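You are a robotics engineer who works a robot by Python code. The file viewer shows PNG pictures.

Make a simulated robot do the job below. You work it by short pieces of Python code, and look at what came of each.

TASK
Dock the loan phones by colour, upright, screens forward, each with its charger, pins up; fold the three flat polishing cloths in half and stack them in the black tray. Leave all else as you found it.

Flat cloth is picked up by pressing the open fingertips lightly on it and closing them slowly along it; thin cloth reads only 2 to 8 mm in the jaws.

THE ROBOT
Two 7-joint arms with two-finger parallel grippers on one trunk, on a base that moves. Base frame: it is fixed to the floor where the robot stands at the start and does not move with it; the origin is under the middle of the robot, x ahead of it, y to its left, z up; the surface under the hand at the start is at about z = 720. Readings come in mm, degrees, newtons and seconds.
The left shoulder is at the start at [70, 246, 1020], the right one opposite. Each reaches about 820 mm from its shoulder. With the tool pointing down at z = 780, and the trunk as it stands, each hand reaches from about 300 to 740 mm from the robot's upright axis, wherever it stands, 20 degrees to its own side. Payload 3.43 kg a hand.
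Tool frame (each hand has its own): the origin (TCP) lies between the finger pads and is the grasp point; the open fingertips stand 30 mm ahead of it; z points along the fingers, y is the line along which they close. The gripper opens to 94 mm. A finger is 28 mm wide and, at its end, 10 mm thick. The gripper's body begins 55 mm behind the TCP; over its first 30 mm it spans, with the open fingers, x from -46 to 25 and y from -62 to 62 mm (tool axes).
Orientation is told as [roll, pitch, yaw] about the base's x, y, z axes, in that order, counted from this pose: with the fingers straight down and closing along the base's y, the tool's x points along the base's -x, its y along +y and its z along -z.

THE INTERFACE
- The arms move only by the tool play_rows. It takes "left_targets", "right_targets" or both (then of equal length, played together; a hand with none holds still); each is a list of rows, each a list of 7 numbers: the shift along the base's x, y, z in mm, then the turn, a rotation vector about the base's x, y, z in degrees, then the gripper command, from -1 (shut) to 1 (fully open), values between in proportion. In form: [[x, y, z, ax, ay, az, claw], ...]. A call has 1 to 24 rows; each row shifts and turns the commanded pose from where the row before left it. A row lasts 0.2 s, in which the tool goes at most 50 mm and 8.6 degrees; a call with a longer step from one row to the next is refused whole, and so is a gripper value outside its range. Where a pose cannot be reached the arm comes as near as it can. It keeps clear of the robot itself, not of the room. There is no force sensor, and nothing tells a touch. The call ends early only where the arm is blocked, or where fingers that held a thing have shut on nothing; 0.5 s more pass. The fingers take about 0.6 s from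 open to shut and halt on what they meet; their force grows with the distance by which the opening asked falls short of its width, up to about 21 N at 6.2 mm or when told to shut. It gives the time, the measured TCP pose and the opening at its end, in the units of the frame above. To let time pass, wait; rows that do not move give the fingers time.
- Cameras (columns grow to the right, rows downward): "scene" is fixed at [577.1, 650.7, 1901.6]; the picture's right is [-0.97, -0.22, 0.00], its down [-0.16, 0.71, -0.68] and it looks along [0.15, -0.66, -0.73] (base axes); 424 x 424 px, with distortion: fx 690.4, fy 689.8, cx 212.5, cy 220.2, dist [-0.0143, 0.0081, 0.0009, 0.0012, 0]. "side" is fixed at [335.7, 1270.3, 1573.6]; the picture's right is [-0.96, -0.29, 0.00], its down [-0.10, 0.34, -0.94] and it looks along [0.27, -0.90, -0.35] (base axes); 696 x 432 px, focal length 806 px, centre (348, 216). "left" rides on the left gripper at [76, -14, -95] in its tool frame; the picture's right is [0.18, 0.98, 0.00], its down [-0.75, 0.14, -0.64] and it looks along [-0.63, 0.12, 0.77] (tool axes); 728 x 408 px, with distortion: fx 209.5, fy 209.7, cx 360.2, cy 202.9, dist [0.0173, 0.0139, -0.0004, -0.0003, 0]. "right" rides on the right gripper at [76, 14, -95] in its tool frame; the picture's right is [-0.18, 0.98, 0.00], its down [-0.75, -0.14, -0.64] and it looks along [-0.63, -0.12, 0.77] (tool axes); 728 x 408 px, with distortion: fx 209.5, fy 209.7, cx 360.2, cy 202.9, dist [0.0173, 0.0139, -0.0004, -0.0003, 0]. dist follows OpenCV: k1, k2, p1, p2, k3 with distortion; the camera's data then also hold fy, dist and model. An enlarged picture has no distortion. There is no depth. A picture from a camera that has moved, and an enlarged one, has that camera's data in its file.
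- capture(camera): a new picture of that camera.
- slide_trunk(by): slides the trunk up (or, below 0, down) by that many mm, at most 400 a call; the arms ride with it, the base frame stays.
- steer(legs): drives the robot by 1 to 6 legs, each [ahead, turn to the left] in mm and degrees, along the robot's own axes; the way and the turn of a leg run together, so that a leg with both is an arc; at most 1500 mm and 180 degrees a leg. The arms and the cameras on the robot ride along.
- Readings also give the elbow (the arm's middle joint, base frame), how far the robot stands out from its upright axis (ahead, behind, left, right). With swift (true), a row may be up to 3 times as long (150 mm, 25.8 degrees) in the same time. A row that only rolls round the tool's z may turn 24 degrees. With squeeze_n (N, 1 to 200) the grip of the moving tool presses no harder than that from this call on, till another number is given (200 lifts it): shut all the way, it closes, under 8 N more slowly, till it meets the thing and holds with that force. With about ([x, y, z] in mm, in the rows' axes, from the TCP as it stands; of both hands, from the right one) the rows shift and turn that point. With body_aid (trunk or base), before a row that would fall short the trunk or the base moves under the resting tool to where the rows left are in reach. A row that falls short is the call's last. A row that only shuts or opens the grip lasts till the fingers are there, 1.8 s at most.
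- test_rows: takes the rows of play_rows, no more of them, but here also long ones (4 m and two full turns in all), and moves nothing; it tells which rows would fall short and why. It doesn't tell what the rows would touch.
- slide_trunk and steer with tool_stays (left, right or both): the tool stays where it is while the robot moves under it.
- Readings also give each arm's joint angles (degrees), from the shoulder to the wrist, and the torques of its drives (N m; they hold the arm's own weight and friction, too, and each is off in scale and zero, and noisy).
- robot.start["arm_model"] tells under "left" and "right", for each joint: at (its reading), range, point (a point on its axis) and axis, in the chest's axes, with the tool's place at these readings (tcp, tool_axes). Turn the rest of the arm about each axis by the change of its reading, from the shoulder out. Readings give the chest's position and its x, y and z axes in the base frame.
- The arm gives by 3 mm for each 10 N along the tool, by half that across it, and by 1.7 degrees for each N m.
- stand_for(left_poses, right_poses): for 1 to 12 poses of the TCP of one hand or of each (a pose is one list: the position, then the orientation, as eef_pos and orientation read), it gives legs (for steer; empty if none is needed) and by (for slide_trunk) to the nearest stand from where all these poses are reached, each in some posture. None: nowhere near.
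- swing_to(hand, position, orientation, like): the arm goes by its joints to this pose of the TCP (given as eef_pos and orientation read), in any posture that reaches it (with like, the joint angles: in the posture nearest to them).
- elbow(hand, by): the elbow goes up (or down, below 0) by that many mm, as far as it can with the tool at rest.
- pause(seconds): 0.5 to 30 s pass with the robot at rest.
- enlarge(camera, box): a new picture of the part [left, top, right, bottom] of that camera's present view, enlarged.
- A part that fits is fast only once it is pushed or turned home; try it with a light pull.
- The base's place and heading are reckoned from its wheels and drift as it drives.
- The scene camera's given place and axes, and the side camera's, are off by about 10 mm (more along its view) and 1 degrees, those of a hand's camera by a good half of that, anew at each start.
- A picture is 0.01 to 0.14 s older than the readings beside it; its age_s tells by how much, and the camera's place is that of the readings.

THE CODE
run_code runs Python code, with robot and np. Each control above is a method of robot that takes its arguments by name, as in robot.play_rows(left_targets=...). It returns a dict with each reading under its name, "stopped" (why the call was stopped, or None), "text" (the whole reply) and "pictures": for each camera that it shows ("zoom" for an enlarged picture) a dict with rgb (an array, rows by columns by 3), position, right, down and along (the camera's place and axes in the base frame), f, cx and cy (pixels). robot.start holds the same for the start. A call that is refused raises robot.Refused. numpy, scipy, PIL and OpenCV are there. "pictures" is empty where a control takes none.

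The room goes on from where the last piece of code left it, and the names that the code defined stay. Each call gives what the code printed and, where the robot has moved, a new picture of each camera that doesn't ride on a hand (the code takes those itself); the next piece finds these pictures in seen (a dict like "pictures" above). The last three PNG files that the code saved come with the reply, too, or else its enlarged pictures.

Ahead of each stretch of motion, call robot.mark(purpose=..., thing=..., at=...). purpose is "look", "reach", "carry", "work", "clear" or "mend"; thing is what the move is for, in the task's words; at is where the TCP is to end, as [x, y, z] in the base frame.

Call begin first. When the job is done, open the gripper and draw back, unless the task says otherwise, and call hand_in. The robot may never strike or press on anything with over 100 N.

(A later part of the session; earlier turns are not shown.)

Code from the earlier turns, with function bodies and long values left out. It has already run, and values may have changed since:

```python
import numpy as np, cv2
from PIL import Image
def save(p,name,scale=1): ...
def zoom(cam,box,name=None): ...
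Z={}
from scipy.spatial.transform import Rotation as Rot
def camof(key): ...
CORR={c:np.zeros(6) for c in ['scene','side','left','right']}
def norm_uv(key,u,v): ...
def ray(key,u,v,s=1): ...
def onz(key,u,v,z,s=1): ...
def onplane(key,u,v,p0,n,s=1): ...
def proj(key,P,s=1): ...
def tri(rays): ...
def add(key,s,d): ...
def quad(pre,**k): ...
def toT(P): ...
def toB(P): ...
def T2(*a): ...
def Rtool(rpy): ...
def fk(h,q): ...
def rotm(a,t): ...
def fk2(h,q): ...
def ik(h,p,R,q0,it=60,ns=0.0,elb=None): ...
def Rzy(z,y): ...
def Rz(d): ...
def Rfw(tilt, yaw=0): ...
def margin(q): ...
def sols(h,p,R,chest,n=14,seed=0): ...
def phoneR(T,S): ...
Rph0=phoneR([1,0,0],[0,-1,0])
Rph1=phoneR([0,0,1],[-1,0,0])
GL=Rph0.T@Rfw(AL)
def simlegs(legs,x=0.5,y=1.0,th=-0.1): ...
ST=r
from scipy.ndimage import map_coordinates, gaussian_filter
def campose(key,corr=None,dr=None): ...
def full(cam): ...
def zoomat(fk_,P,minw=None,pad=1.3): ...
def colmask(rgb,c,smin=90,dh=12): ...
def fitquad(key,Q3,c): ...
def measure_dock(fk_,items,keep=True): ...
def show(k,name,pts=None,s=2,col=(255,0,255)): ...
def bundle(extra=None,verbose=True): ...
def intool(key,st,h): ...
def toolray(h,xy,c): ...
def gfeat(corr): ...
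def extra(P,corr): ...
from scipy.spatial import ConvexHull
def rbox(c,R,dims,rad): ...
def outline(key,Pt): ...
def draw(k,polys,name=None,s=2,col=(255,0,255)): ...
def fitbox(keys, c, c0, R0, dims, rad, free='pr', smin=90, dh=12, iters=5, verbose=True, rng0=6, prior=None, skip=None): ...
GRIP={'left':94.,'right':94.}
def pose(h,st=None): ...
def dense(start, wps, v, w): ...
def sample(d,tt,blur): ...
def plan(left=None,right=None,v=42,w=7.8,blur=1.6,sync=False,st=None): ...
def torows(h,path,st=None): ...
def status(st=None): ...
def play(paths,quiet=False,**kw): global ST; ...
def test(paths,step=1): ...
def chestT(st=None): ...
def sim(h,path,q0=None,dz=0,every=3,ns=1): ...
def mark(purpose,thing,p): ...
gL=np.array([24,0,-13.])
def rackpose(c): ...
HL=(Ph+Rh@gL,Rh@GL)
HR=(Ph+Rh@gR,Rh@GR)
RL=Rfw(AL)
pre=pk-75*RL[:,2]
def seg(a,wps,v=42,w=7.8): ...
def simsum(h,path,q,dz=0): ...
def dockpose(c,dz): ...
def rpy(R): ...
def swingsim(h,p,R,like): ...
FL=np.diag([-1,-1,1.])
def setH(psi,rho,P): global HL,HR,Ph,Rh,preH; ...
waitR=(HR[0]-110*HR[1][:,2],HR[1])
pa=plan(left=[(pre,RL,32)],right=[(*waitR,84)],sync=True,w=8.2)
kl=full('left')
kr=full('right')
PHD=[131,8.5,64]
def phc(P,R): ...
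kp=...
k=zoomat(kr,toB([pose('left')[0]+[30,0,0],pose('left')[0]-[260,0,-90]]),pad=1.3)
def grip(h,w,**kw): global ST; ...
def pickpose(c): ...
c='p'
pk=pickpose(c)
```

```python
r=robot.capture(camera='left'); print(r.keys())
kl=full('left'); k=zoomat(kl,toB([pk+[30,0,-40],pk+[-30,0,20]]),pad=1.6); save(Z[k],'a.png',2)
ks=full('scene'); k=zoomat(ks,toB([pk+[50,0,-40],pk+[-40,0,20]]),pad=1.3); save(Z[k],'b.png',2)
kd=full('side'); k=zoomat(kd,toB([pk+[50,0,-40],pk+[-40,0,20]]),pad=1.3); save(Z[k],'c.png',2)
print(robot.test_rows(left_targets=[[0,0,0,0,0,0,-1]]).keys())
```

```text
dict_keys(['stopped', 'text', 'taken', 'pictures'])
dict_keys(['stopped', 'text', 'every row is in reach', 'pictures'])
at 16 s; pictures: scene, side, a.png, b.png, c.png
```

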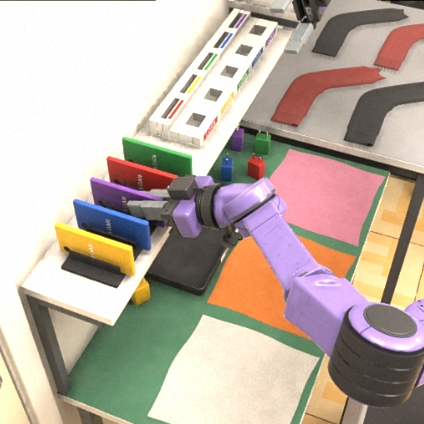

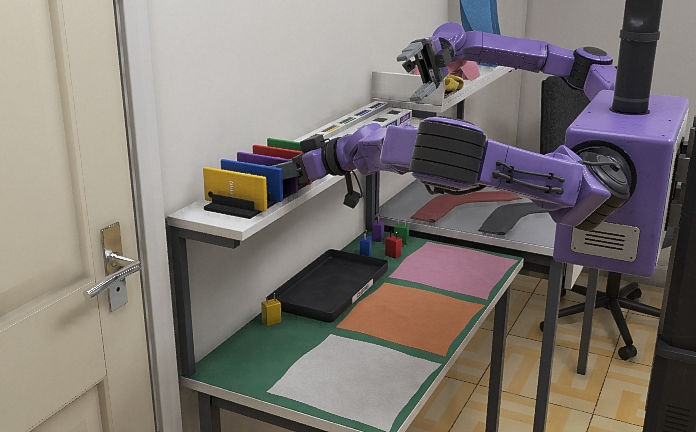

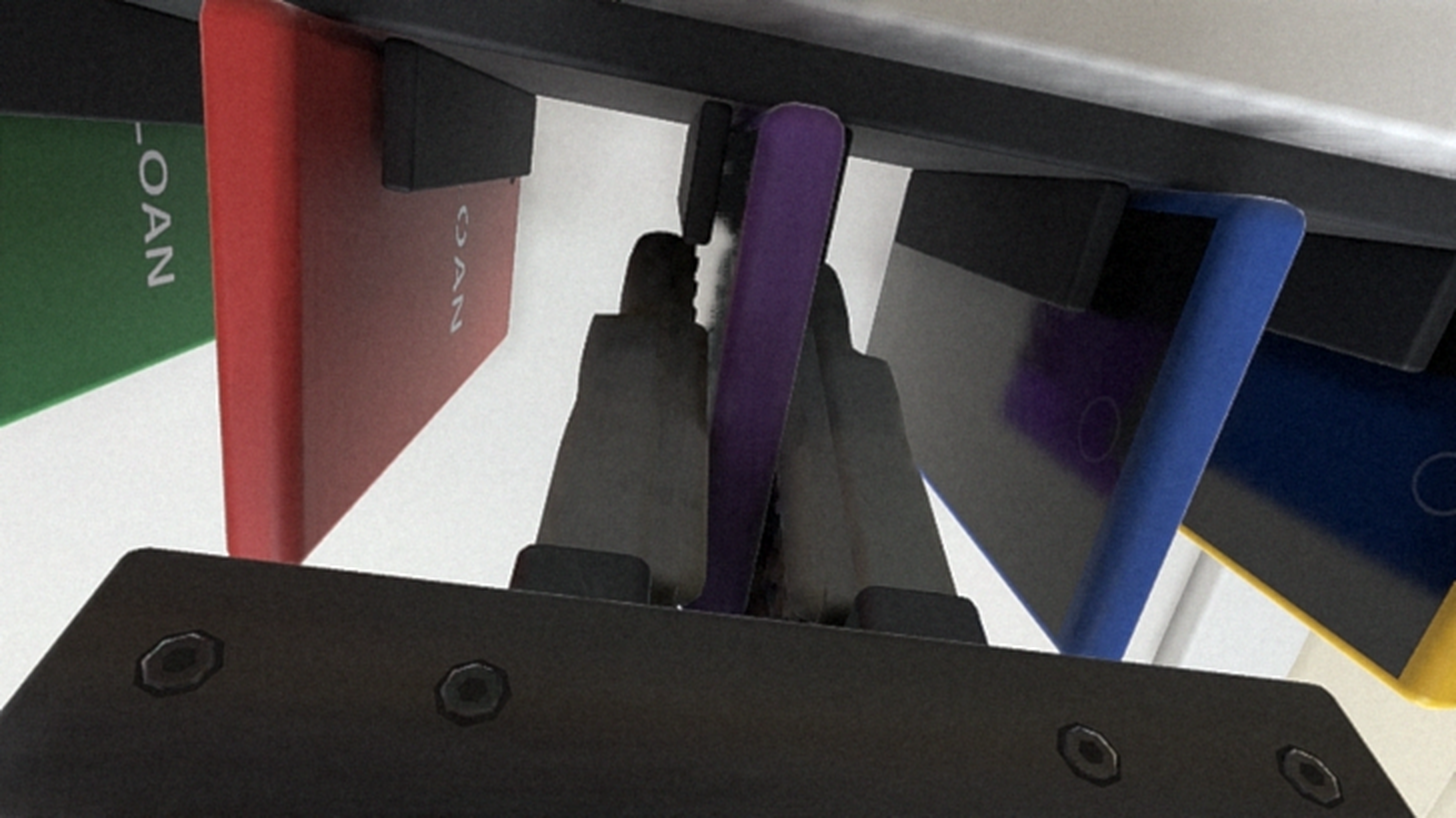

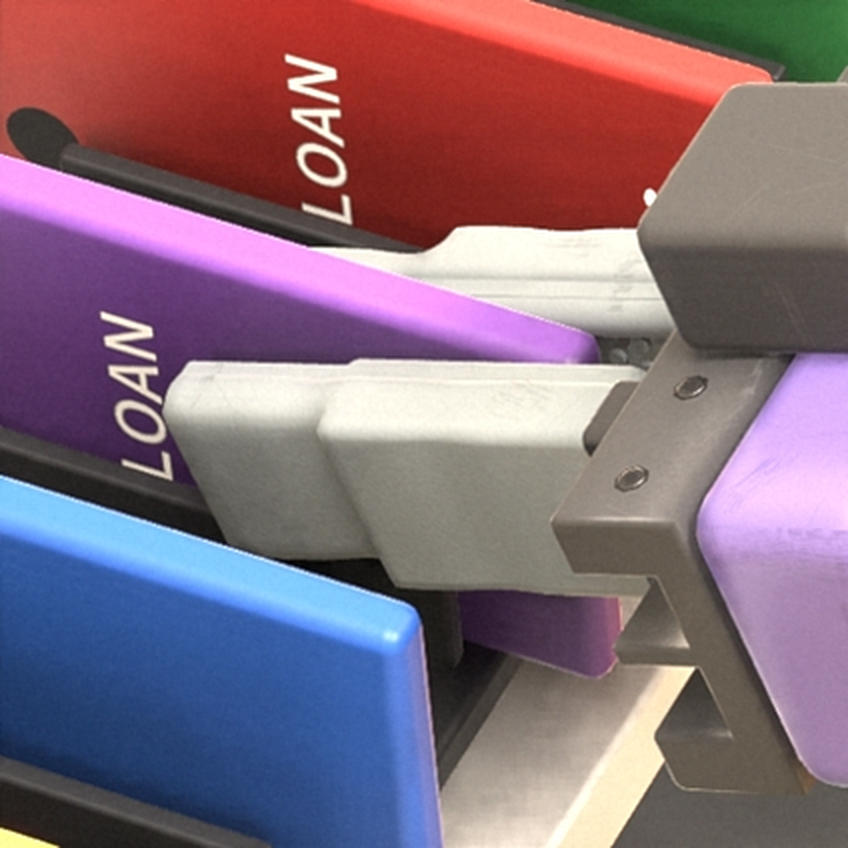

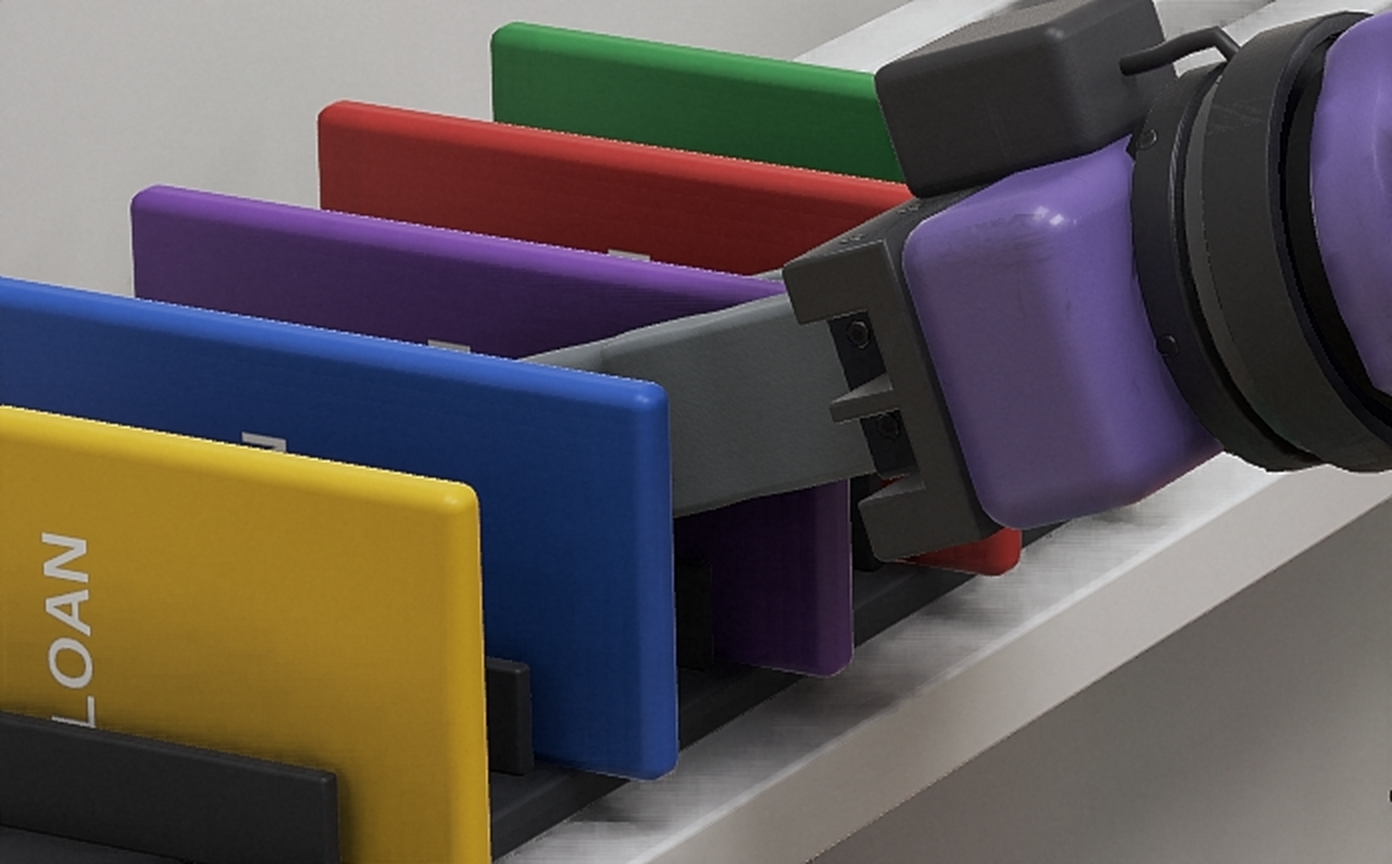

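```python
kk=[k for k in Z if k.startswith('l_z')][-1]
for key,pts in ((kk,[(695,240),(660,232),(622,310),(594,315),(520,548),(648,560),(862,590),(970,600),(888,362)]),(kp,[(555,555),(490,540),(410,680),(350,686)])):
    for uv in pts:
        o,d=toolray('left',norm_uv(key,uv[0]/2,uv[1]/2),CORR['left']); print(key,uv,o+d*(14-o[0])/d[0])
```

```text
l_z24 (695, 240) [14.  -7.3 30.1]
l_z24 (660, 232) [ 14.  -13.3  30.8]
l_z24 (622, 310) [ 14.  -17.    4.2]
l_z24 (594, 315) [ 14.  -20.6   1.7]
l_z24 (520, 548) [ 14.  -22.1 -40.9]
l_z24 (648, 560) [ 14.  -10.  -40.4]
l_z24 (862, 590) [ 14.   11.3 -40.9]
l_z24 (970, 600) [ 14.   22.8 -40.4]
l_z24 (888, 362) [14.  21.5  1.9]
l_z17 (555, 555) [ 14.  -16.7  30.3]
l_z17 (490, 540) [ 14.  -22.9  31. ]
l_z17 (410, 680) [ 14.  -25.9   4.1]
l_z17 (350, 686) [ 14.  -30.1   1.8]
at 16 s; pictures: none, as the robot has not moved
```

```python
TH=35; RR=Rfw(TH)@FL; GR=Rph1.T@RR; gR=np.array([109,0,0.])-17*GR[:,2]
gL=np.array([24.4,0,-14.])
setH(-55,20,[715,-170,1185]); waitR=(HR[0]-90*HR[1][:,2],HR[1])
def carryL(c):
    k=pickpose(c)
    return [(k+[-2,0,26],RL,0,16),(k+[-50,0,78],RL,0,36),(*HL,0)]
pa=plan(left=carryL('p'),right=[(*waitR,84)])
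sim('left',pa['left']); test(pa)
mark('carry','purple loan phone',HL[0])
play(pa)
def lookphone(c,P,R,cams,name='a.png',rng0=6,free='pr',**kw):
    ks=[]
    for cam in cams:
        f=full(cam); ks.append(zoomat(f,toB(rbox(phc(P,R),R,PHD,2.5)),pad=1.25))
    f=fitbox(ks,c,phc(P,R),R,PHD,2.5,free=free,rng0=rng0,**kw)
    if f is None: f=(phc(P,R),R,PHD)
    ims=[draw(k,[outline(k,rbox(*f,2.5))],None,1 if camof(k)!='scene' else 1) for k in ks]
    mosaic(ims,name); return f[0]-f[1]@[65.5,0,0],f[1],ks
def mosaic(ims,name):
    ims=[np.pad(i,((0,max(0,432-i.shape[0])),(0,max(0,728-i.shape[1])),(0,0)))[:432,:728] for i in ims]
    if len(ims)%2: ims.append(ims[0]*0)
    Image.fromarray(np.vstack([np.hstack(ims[i:i+2]) for i in range(0,len(ims),2)])).save(name)
p,R=pose('left'); Rp=R@GL.T; Pp=p-Rp@gL; print('expected centre',phc(Pp,Rp))
Pm,Rm,ks=lookphone('p',Pp,Rp,['scene','side','left','right'])
```

```text
0 [ 856.   54. 1106.] [ 127.   55.   52.  116. -135.  -57.  108.] elb [ 452.  291. 1247.] m 28 dq 2 
   3 [ 821.   53. 1165.] [ 131.   61.   59.  122. -122.  -64.   98.] elb [ 424.  309. 1245.] m 22 dq 6 
   6 [ 783.  -23. 1186.] [ 129.   62.   69.  126. -112.  -52.   85.] elb [ 424.  311. 1241.] m 18 dq 6 
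   9 [ 754. -118. 1193.] [123.  56.  74. 123. -98. -33.  66.] elb [ 452.  292. 1246.] m 21 dq 8 
  12 [ 733. -187. 1198.] [117.  48.  80. 117. -74. -23.  38.] elb [ 487.  265. 1243.] m 27 dq 5 
every row is in reach
left 13 rows; error [-0.8  0.6  0.3] [-0.09, -0.18, 0.02]
right 13 rows; error [ 0.1  0.  -0.4] [0.09, -0.05, 0.28]
left [ 732.2 -186.6 1198.5] z [0.444, -0.837, -0.319] y [0.771, 0.539, -0.341] w 13.1 q [126, 47, 70, 117, -68, -17, 33] elb [ 476.  261. 1270.]
right [ 745.3 -356.8 1214.6] z [0.297, 0.913, -0.279] y [-0.278, -0.196, -0.94] w 85.1 q [120, 74, 75, 108, 142, 53, 32] elb [ 405. -697. 1198.]
t 19.1 chest z 1150.3 stopped None
expected centre [ 751.9 -223.1 1185.5]
p centre [ 750.4 -217.1 1188.3] turn [0.14, 0.3, 0.23] dims [131.    6.8  64. ] n {'sc_z30': 35, 'sd_z32': 14, 'l_z34': 19, 'r_z36': 90} med res 0.15
at 19 s; pictures: scene, side, a.png
```

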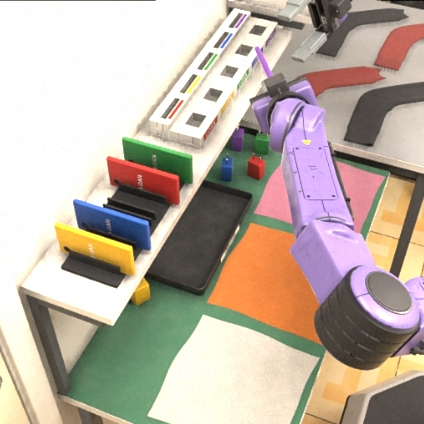

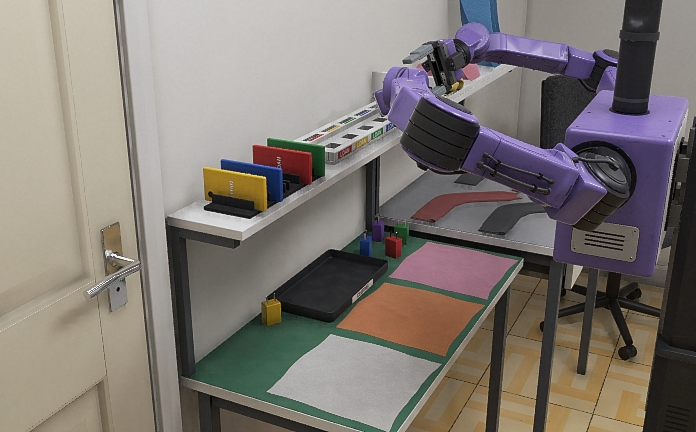

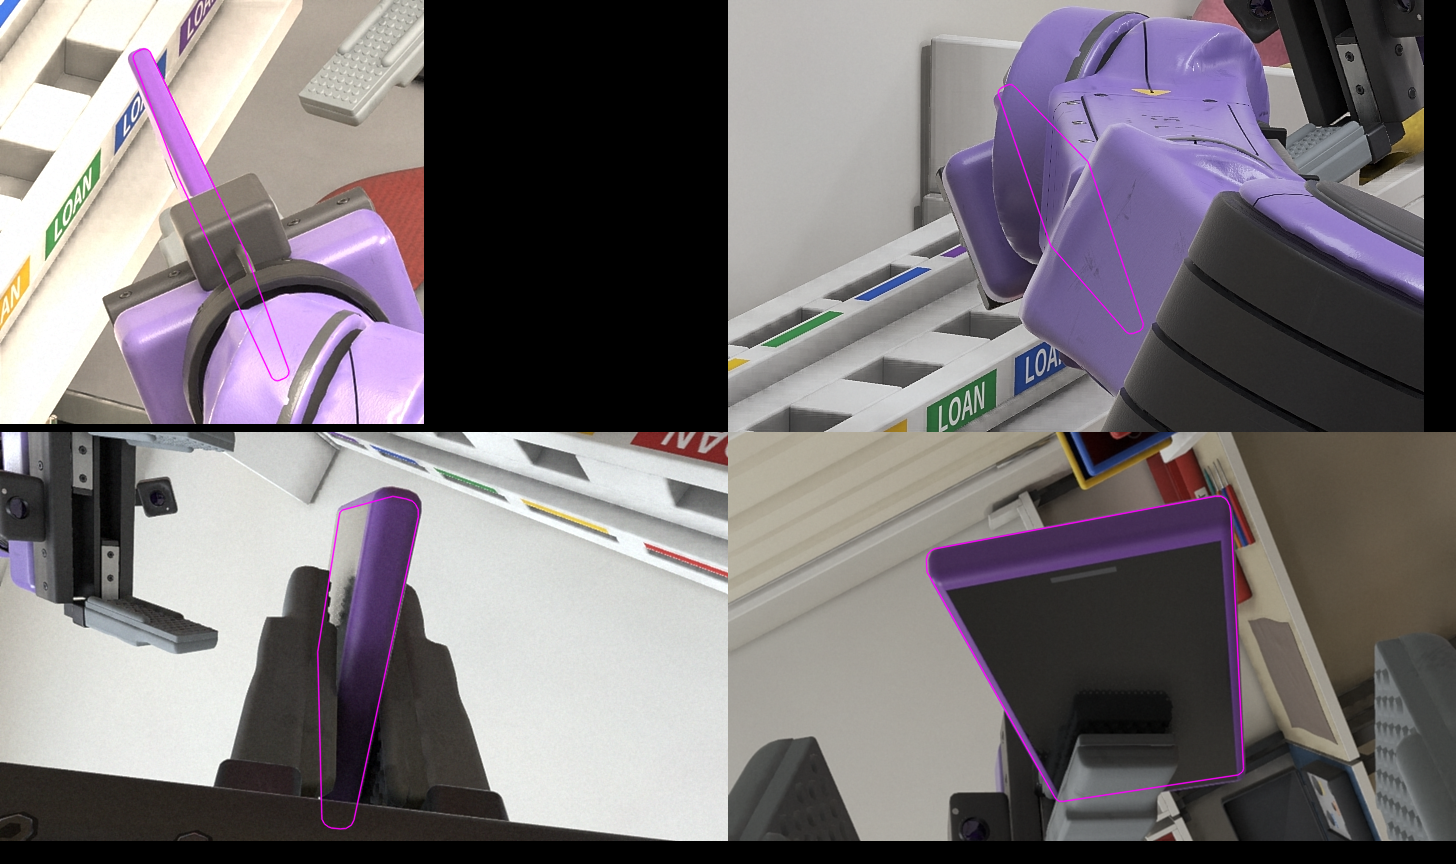

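```python
def fitbox(keys,c,c0,R0,dims,rad,free='pr',smin=90,dh=12,iters=5,verbose=True,rng0=6,prior=None,skip=None):
    x=np.zeros(9); dims=np.array(dims,float)
    mk=lambda x:(c0+x[:3],Rot.from_rotvec(np.radians(x[3:6])).as_matrix()@R0,dims+x[6:9])
    sig={}
    for k in keys:
        rgb=Z[k]['rgb'].astype(np.float32); rgb=cv2.GaussianBlur(rgb,(0,0),0.8); sig[k]=(rgb/(rgb.sum(2,keepdims=True)+60),colmask(Z[k]['rgb'],c,smin,dh).astype(float))
    pr=np.array([3]*3+[2 if 'r' in free else .001]*3+[3 if 'd' in free else .001]*3) if prior is None else np.array(prior,float)
    for it in range(iters):
        data=[]
        for k in keys:
            cc,R,d=mk(x); P=rbox(cc,R,d,rad); uv=proj(k,toB(P)); hv=ConvexHull(uv).vertices; ch,m=sig[k]; H,W=m.shape
            dist=np.linalg.norm(toB(P)-campose(k)[0],axis=1); dep=(toB(P)-campose(k)[0])@campose(k)[1][:,2]
            for i,j in zip(hv,np.roll(hv,-1)):
                a,b=uv[i],uv[j]; L=np.linalg.norm(b-a); mmpx=(dep[i]+dep[j])/2/Z[k]['f']
                if L*mmpx<4 or L<6: continue
                rng=max(3,(rng0 if it==0 else rng0/2 if it==1 else 1.2)/mmpx); ts=np.arange(-rng,rng+.01,.5)
                nn=np.array([b[1]-a[1],a[0]-b[0]])/L; nn*=np.sign(nn@(a-uv.mean(0)))
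                for f_ in np.linspace(.05,.95,int(min(30,max(3,L/6)))):
                    p=a+(b-a)*f_; pts=p+ts[:,None]*nn
                    if pts.min()<2 or pts[:,0].max()>W-3 or pts[:,1].max()>H-3: continue
                    if skip is not None and skip(k,p): continue
                    mm=map_coordinates(m,[pts[:,1]-.5,pts[:,0]-.5],order=1)>.5
                    if mm[-2:].any() or not mm.any(): continue
                    e=np.nonzero(mm)[0].max()
                    s=np.array([map_coordinates(ch[...,q],[pts[:,1]-.5,pts[:,0]-.5],order=1) for q in range(3)]).T; ds=(np.diff(s,axis=0)**2).sum(1); ds[:max(0,e-4)]=0; ds[e+5:]=0
                    data.append((k,i,j,p+nn*((ds*(ts[1:]-.25)).sum()/(ds.sum()+1e-12)),nn,mmpx))
        if len(data)<8: print('too few edges'); return None
        grp={k:[d for d in data if d[0]==k] for k in keys}; grp={k:[np.array([d[q] for d in g]) for q in range(1,6)] for k,g in grp.items() if g}
        def res(x):
            cc,R,d=mk(x); P=toB(rbox(cc,R,d,rad)); r=[]
            for k,(I,Jx,Pp,N,mm) in grp.items():
                uv=proj(k,P); a,b=uv[I],uv[Jx]; dd=b-a; n2=np.c_[dd[:,1],-dd[:,0]]/np.linalg.norm(dd,axis=1)[:,None]; n2*=np.sign((n2*N).sum(1))[:,None]
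                r.append(((Pp-a)*n2).sum(1)*mm)
            return np.concatenate(r)
        for k2 in range(4):
            r0=res(x); J=np.array([(res(x+1e-3*e)-r0)/1e-3 for e in np.eye(9)]).T; sc=1.5 if it==0 else .6 if it==1 else .3
            w=1/np.sqrt(1+(r0/sc)**2)/1.2
            x=x-np.linalg.lstsq(np.vstack([J*w[:,None],np.diag(1/pr)]),np.r_[r0*w,x/pr],rcond=None)[0]
    r=res(x)
    if verbose: print(c,'centre',mk(x)[0],'shift',x[:3],'turn',x[3:6].round(2).tolist(),'dims',mk(x)[2],'n',{k:len(g[0]) for k,g in grp.items()},'med res',np.median(np.abs(r)).round(2))
    return mk(x)
for kk_ in ([ks[3]],[ks[2],ks[3]],[ks[2]]):
    f=fitbox(kk_,'p',phc(Pp,Rp),Rp,PHD,2.5,rng0=4); print('   in phone axes',(f[0]-phc(Pp,Rp))@Rp)
f=fitbox([ks[3]],'p',phc(Pp,Rp),Rp,PHD,2.5,rng0=4)
mosaic([draw(k,[outline(k,rbox(phc(Pp,Rp),Rp,PHD,2.5))],None,1) for k in (ks[0],ks[2],ks[3])]+[draw(ks[3],[outline(ks[3],rbox(*f,2.5))],None,1)],'a.png')
```

```text
p centre [ 750.4 -217.7 1188.3] shift [-1.5  5.3  2.9] turn [0.07, 0.22, -0.52] dims [131.    8.5  64. ] n {'r_z36': 90} med res 0.14
   in phone axes [-5.2 -0.8 -3.3]
p centre [ 750.1 -218.5 1188.6] shift [-1.7  4.6  3.1] turn [-0.06, 0.26, -0.16] dims [131.    8.5  64. ] n {'l_z34': 20, 'r_z36': 89} med res 0.12
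   in phone axes [-4.7 -0.1 -3.4]
p centre [ 752.3 -222.6 1185.2] shift [ 0.4  0.5 -0.2] turn [0.13, -0.27, -0.32] dims [131.    8.5  64. ] n {'l_z34': 22} med res 0.1
   in phone axes [-0.1 -0.6 -0. ]
p centre [ 750.4 -217.7 1188.3] shift [-1.5  5.3  2.9] turn [0.07, 0.22, -0.52] dims [131.    8.5  64. ] n {'r_z36': 90} med res 0.14
at 19 s; pictures: a.png
```

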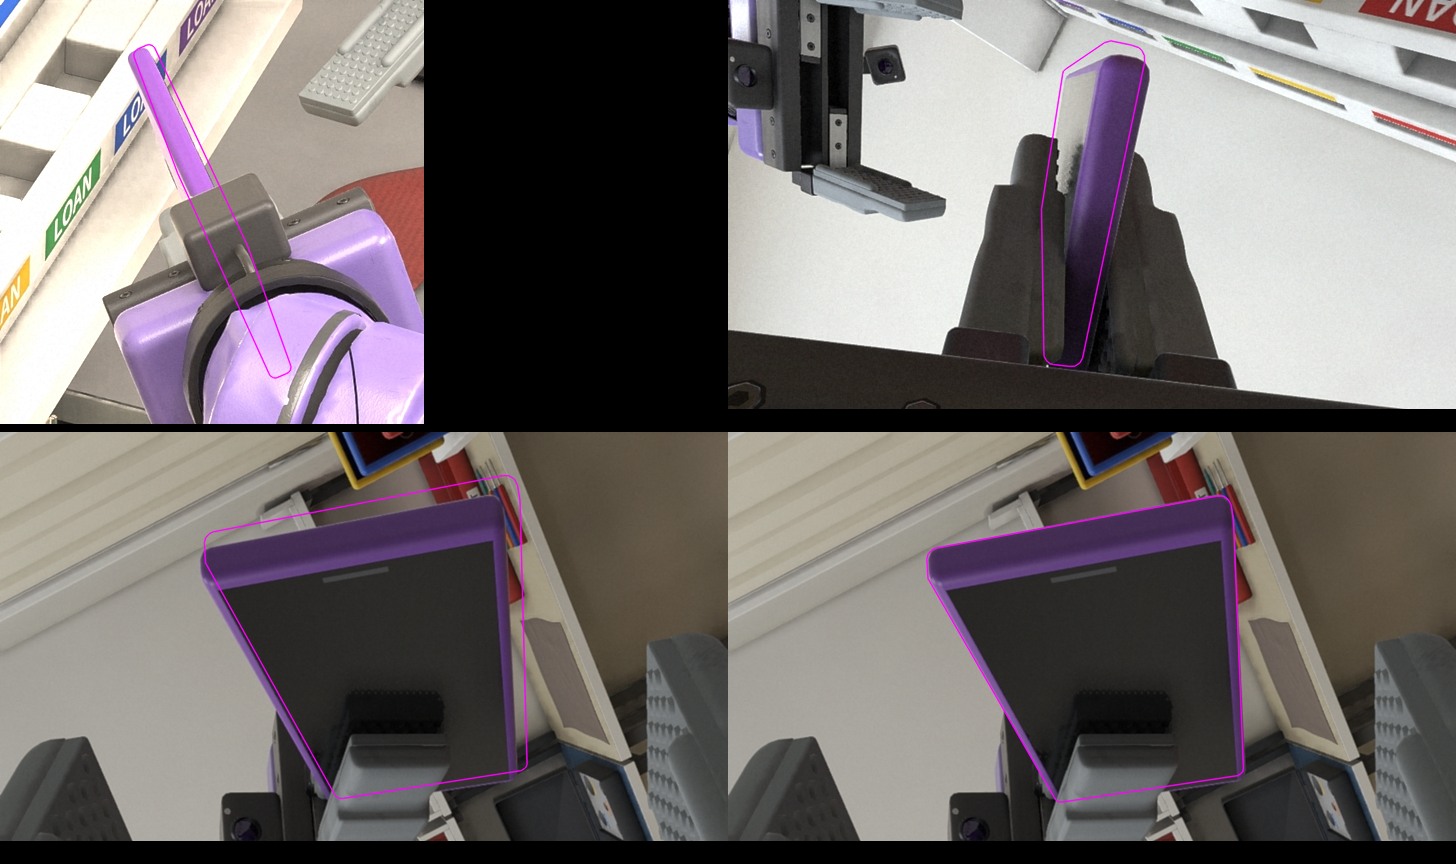

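```python
def fingerpts(h,st=None):
    p,R=pose(h,st); w=(st or ST)[h+'_gripper_width']/2
    return np.array([p+R@[x,s*w,z] for s in(-1,1) for x,z in ((14,30),(-14,30),(-14,1),(14,1))])
def fingerpolys(k,h):
    uv=proj(k,toB(fingerpts(h))); return [uv[:4],uv[4:]]
kl=full('left'); ks_=full('scene'); kd=full('side'); kr=full('right')
ims=[]
for f_ in (kl,ks_,kd):
    k=zoomat(f_,toB(fingerpts('right')),pad=1.3); ims.append(draw(k,fingerpolys(k,'right'),None,1))
k=zoomat(kr,toB(fingerpts('left')),pad=2.5); ims.append(draw(k,fingerpolys(k,'left'),None,1))
mosaic(ims,'a.png')
o=measure_dock(kl,['st_r','st_y','st_g','lb_r','lb_y'],keep=False)
save(Z[kl],'b.png',2); save(Z[kr],'c.png',2)
```

```text
left st_r off [-10.    7.8] spread 1.0 f 1242
left st_y off [-7.   6.8] spread 1.2 f 1244
left st_g off [-4.8  6. ] spread 0.7 f 1256
left lb_r off [-10.1   8.5] spread 3.1 f 864
left lb_y off [-8.5 11.4] spread 4.0 f 1258
at 19 s; pictures: a.png, b.png, c.png
```

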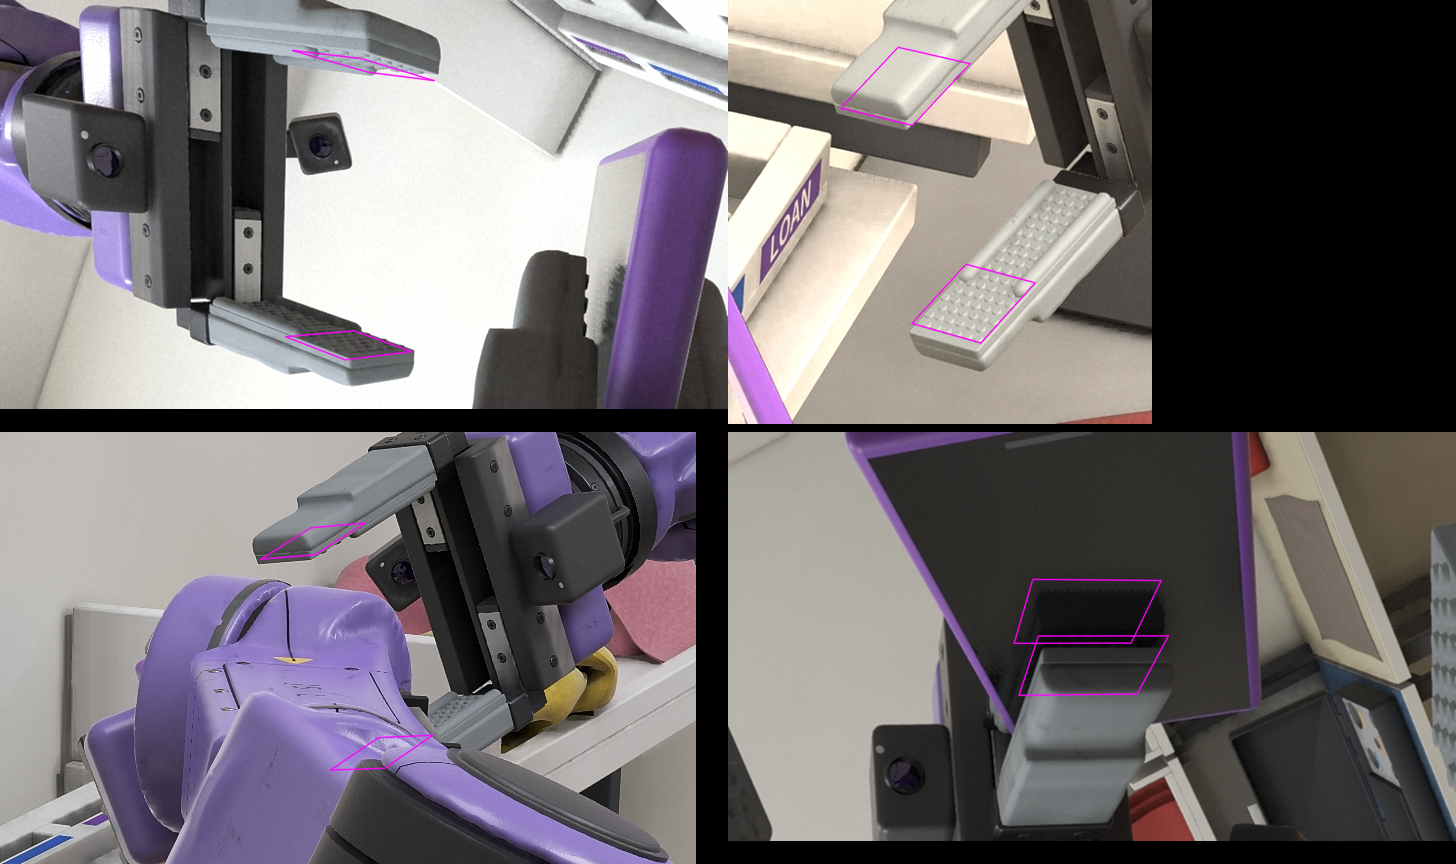

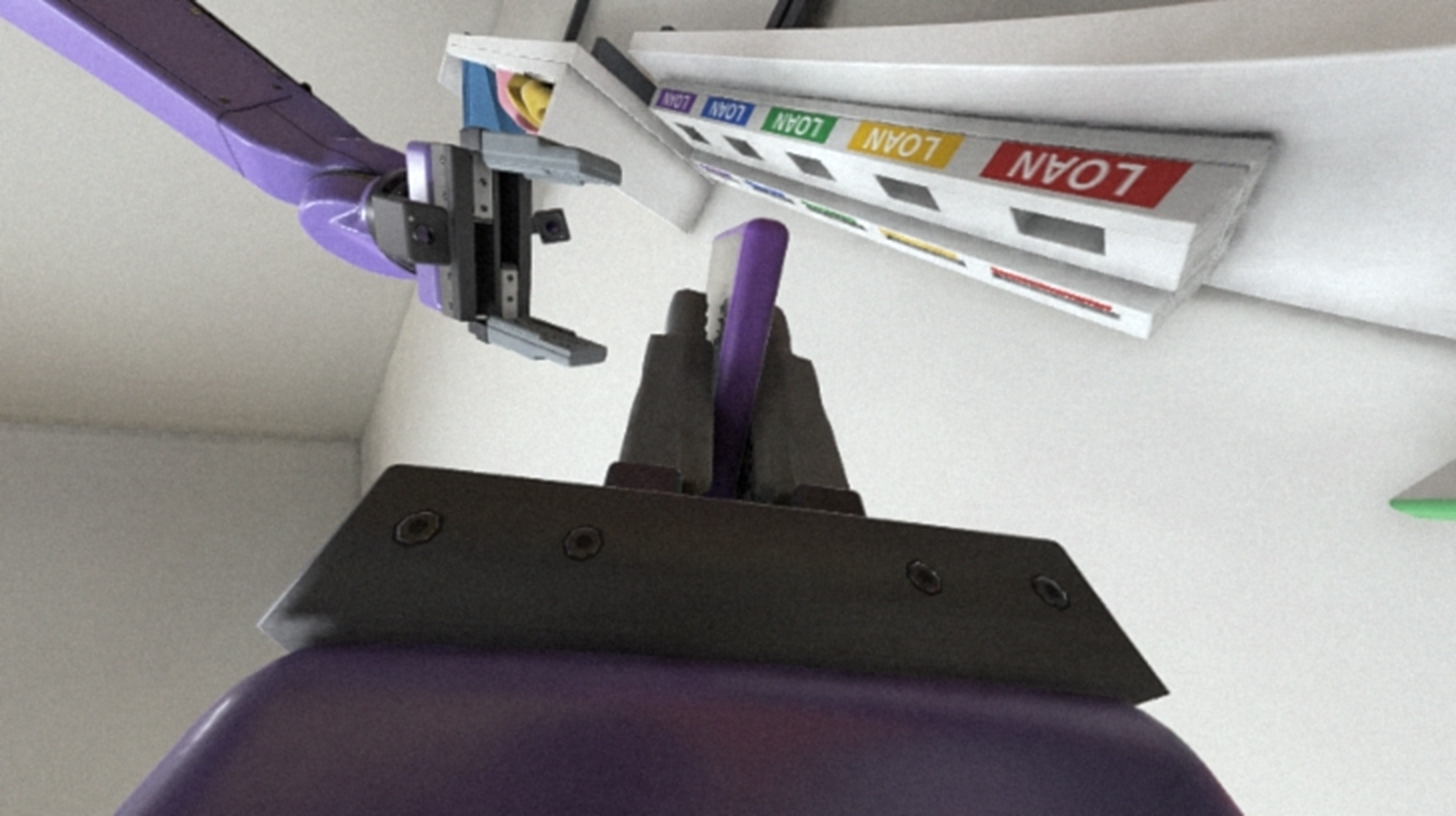

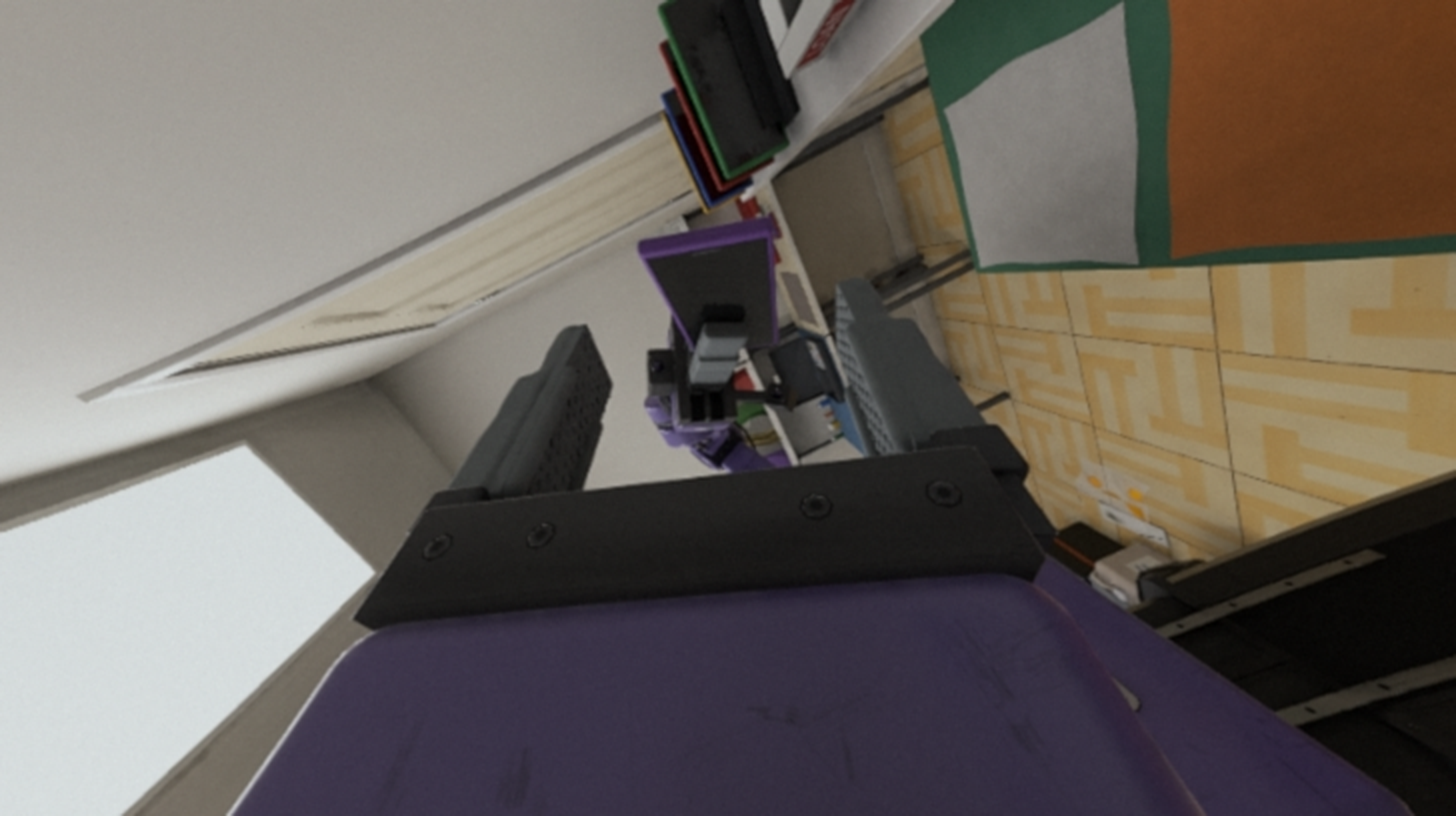

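```python
o=measure_dock(kl,['st_r','st_y','st_g'],keep=True)
Pm=f[0]-f[1]@[65.5,0,0]; Rm=f[1]
HOFF=(Pm-Pp)@Rp; print('offset',HOFF)
tgt=(Pm+Rm@gR,Rm@GR)
mark('reach','purple loan phone',tgt[0])
play(plan(right=[(tgt[0]-40*tgt[1][:,2],tgt[1],82,35),(*tgt,78,22)]))
kr=full('right'); save(Z[kr],'a.png',2)
Pm2,Rm2,ks=lookphone('p',Pm,Rm,['right'],'b.png',rng0=3)
p,R=pose('right'); print('phone grip point in tool',(Pm2+Rm2@[109,0,0]-p)@R)
kl=full('left'); k=zoomat(kl,toB(fingerpts('right')),pad=1.6); save(Z[k],'c.png',2)
```

```text
left st_r off [-10.    7.7] spread 1.0 f 1242
left st_y off [-7.1  6.8] spread 1.3 f 1244
left st_g off [-4.8  6. ] spread 0.7 f 1256
offset [-5.2 -1.3 -3.7]
right 5 rows; error [-0.1  0.1  0.3] [-0.45, -0.19, -0.03]
left [ 732.4 -186.9 1198. ] z [0.444, -0.837, -0.319] y [0.771, 0.539, -0.341] w 13.1 q [126, 47, 70, 117, -68, -17, 33] elb [ 477.  260. 1270.]
right [ 769.7 -268.9 1193.4] z [0.311, 0.906, -0.287] y [-0.28, -0.201, -0.939] w 78.0 q [117, 61, 74, 108, 144, 37, 40] elb [ 461. -664. 1218.]
t 20.5 chest z 1150.3 stopped None
p centre [ 750.4 -216.5 1187.8] shift [-0.   1.2 -0.5] turn [0.11, 0.11, 0.86] dims [131.    8.5  64. ] n {'r_z55': 79} med res 0.05
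phone grip point in tool [ 0.1  0.3 18.8]
at 21 s; pictures: scene, side, a.png, b.png, c.png
```

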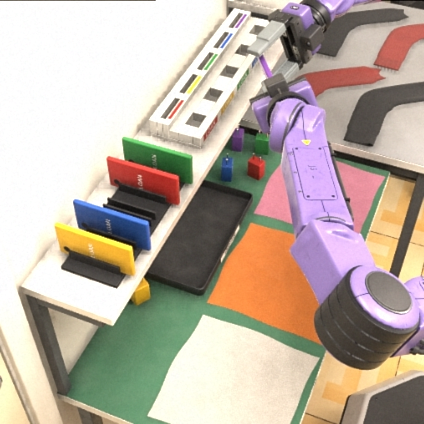

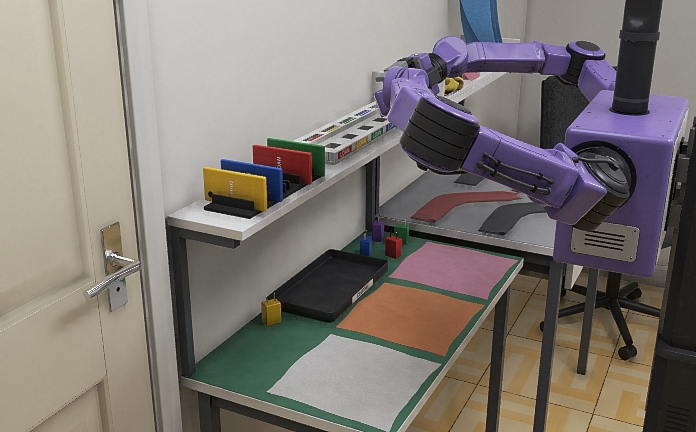

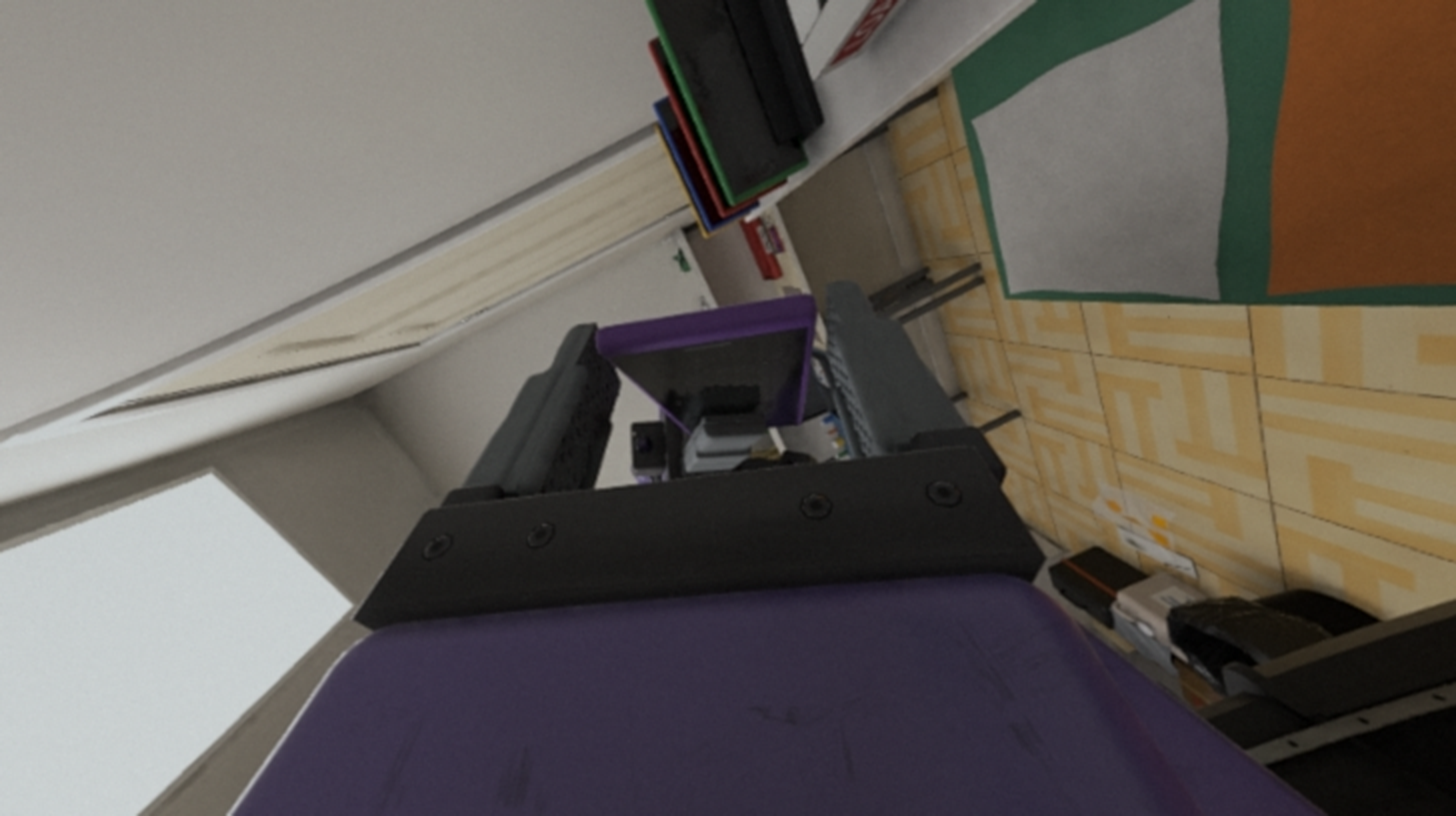

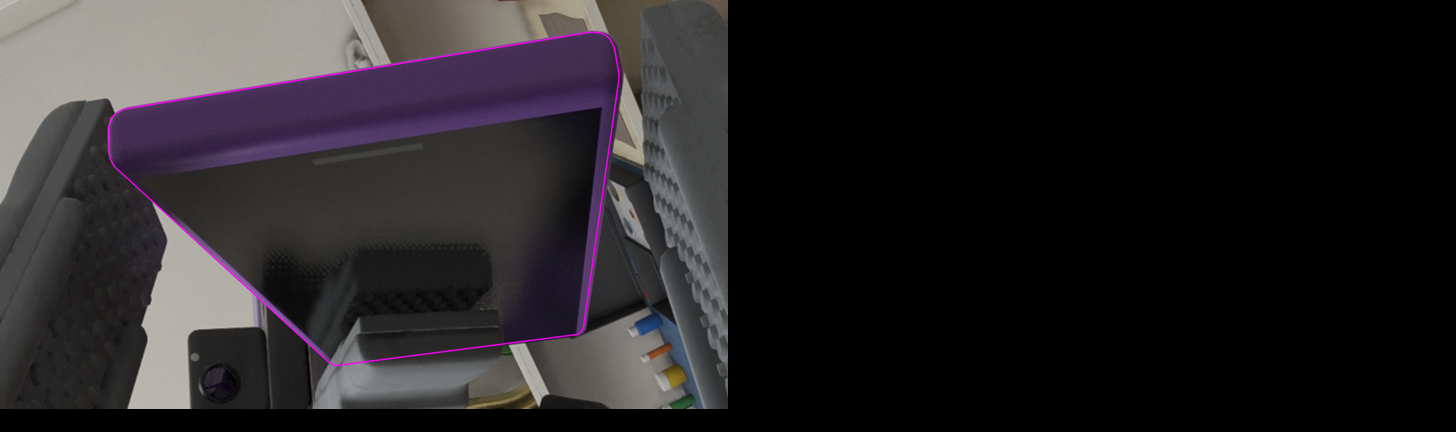

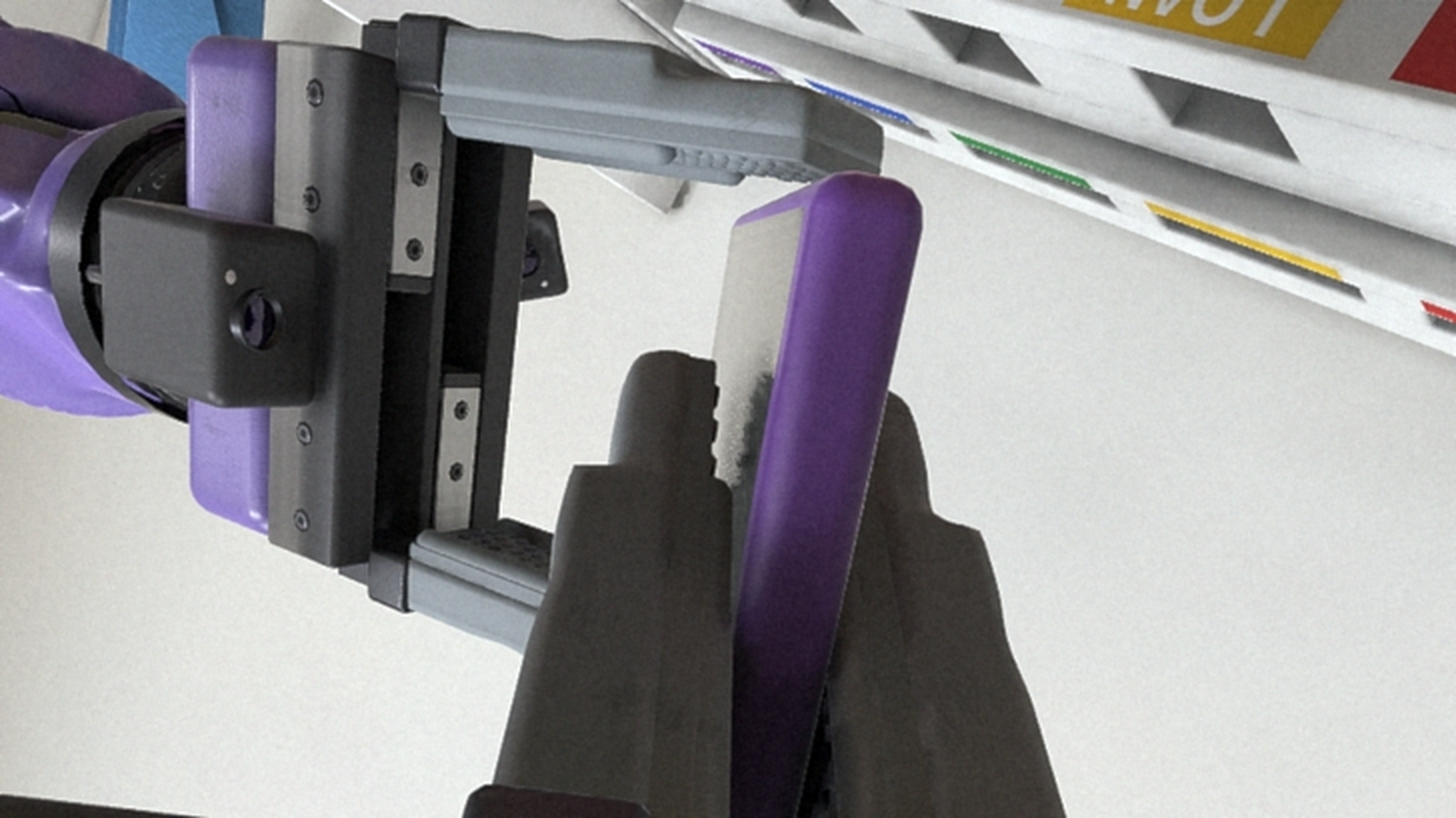

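```python
grip('right',0)
kr=full('right'); Pm3,Rm3,ks=lookphone('p',Pm2,Rm2,['right'],'b.png',rng0=3)
print(ST['right_gripper_width'])
```

```text
grip [('right', 63.7)] None
p centre [ 750.6 -215.8 1188. ] shift [0.2 0.7 0.2] turn [-0.02, -0.06, 0.42] dims [131.    8.5  64. ] n {'r_z60': 81} med res 0.06
63.7
at 22 s; pictures: scene, side, b.png
```

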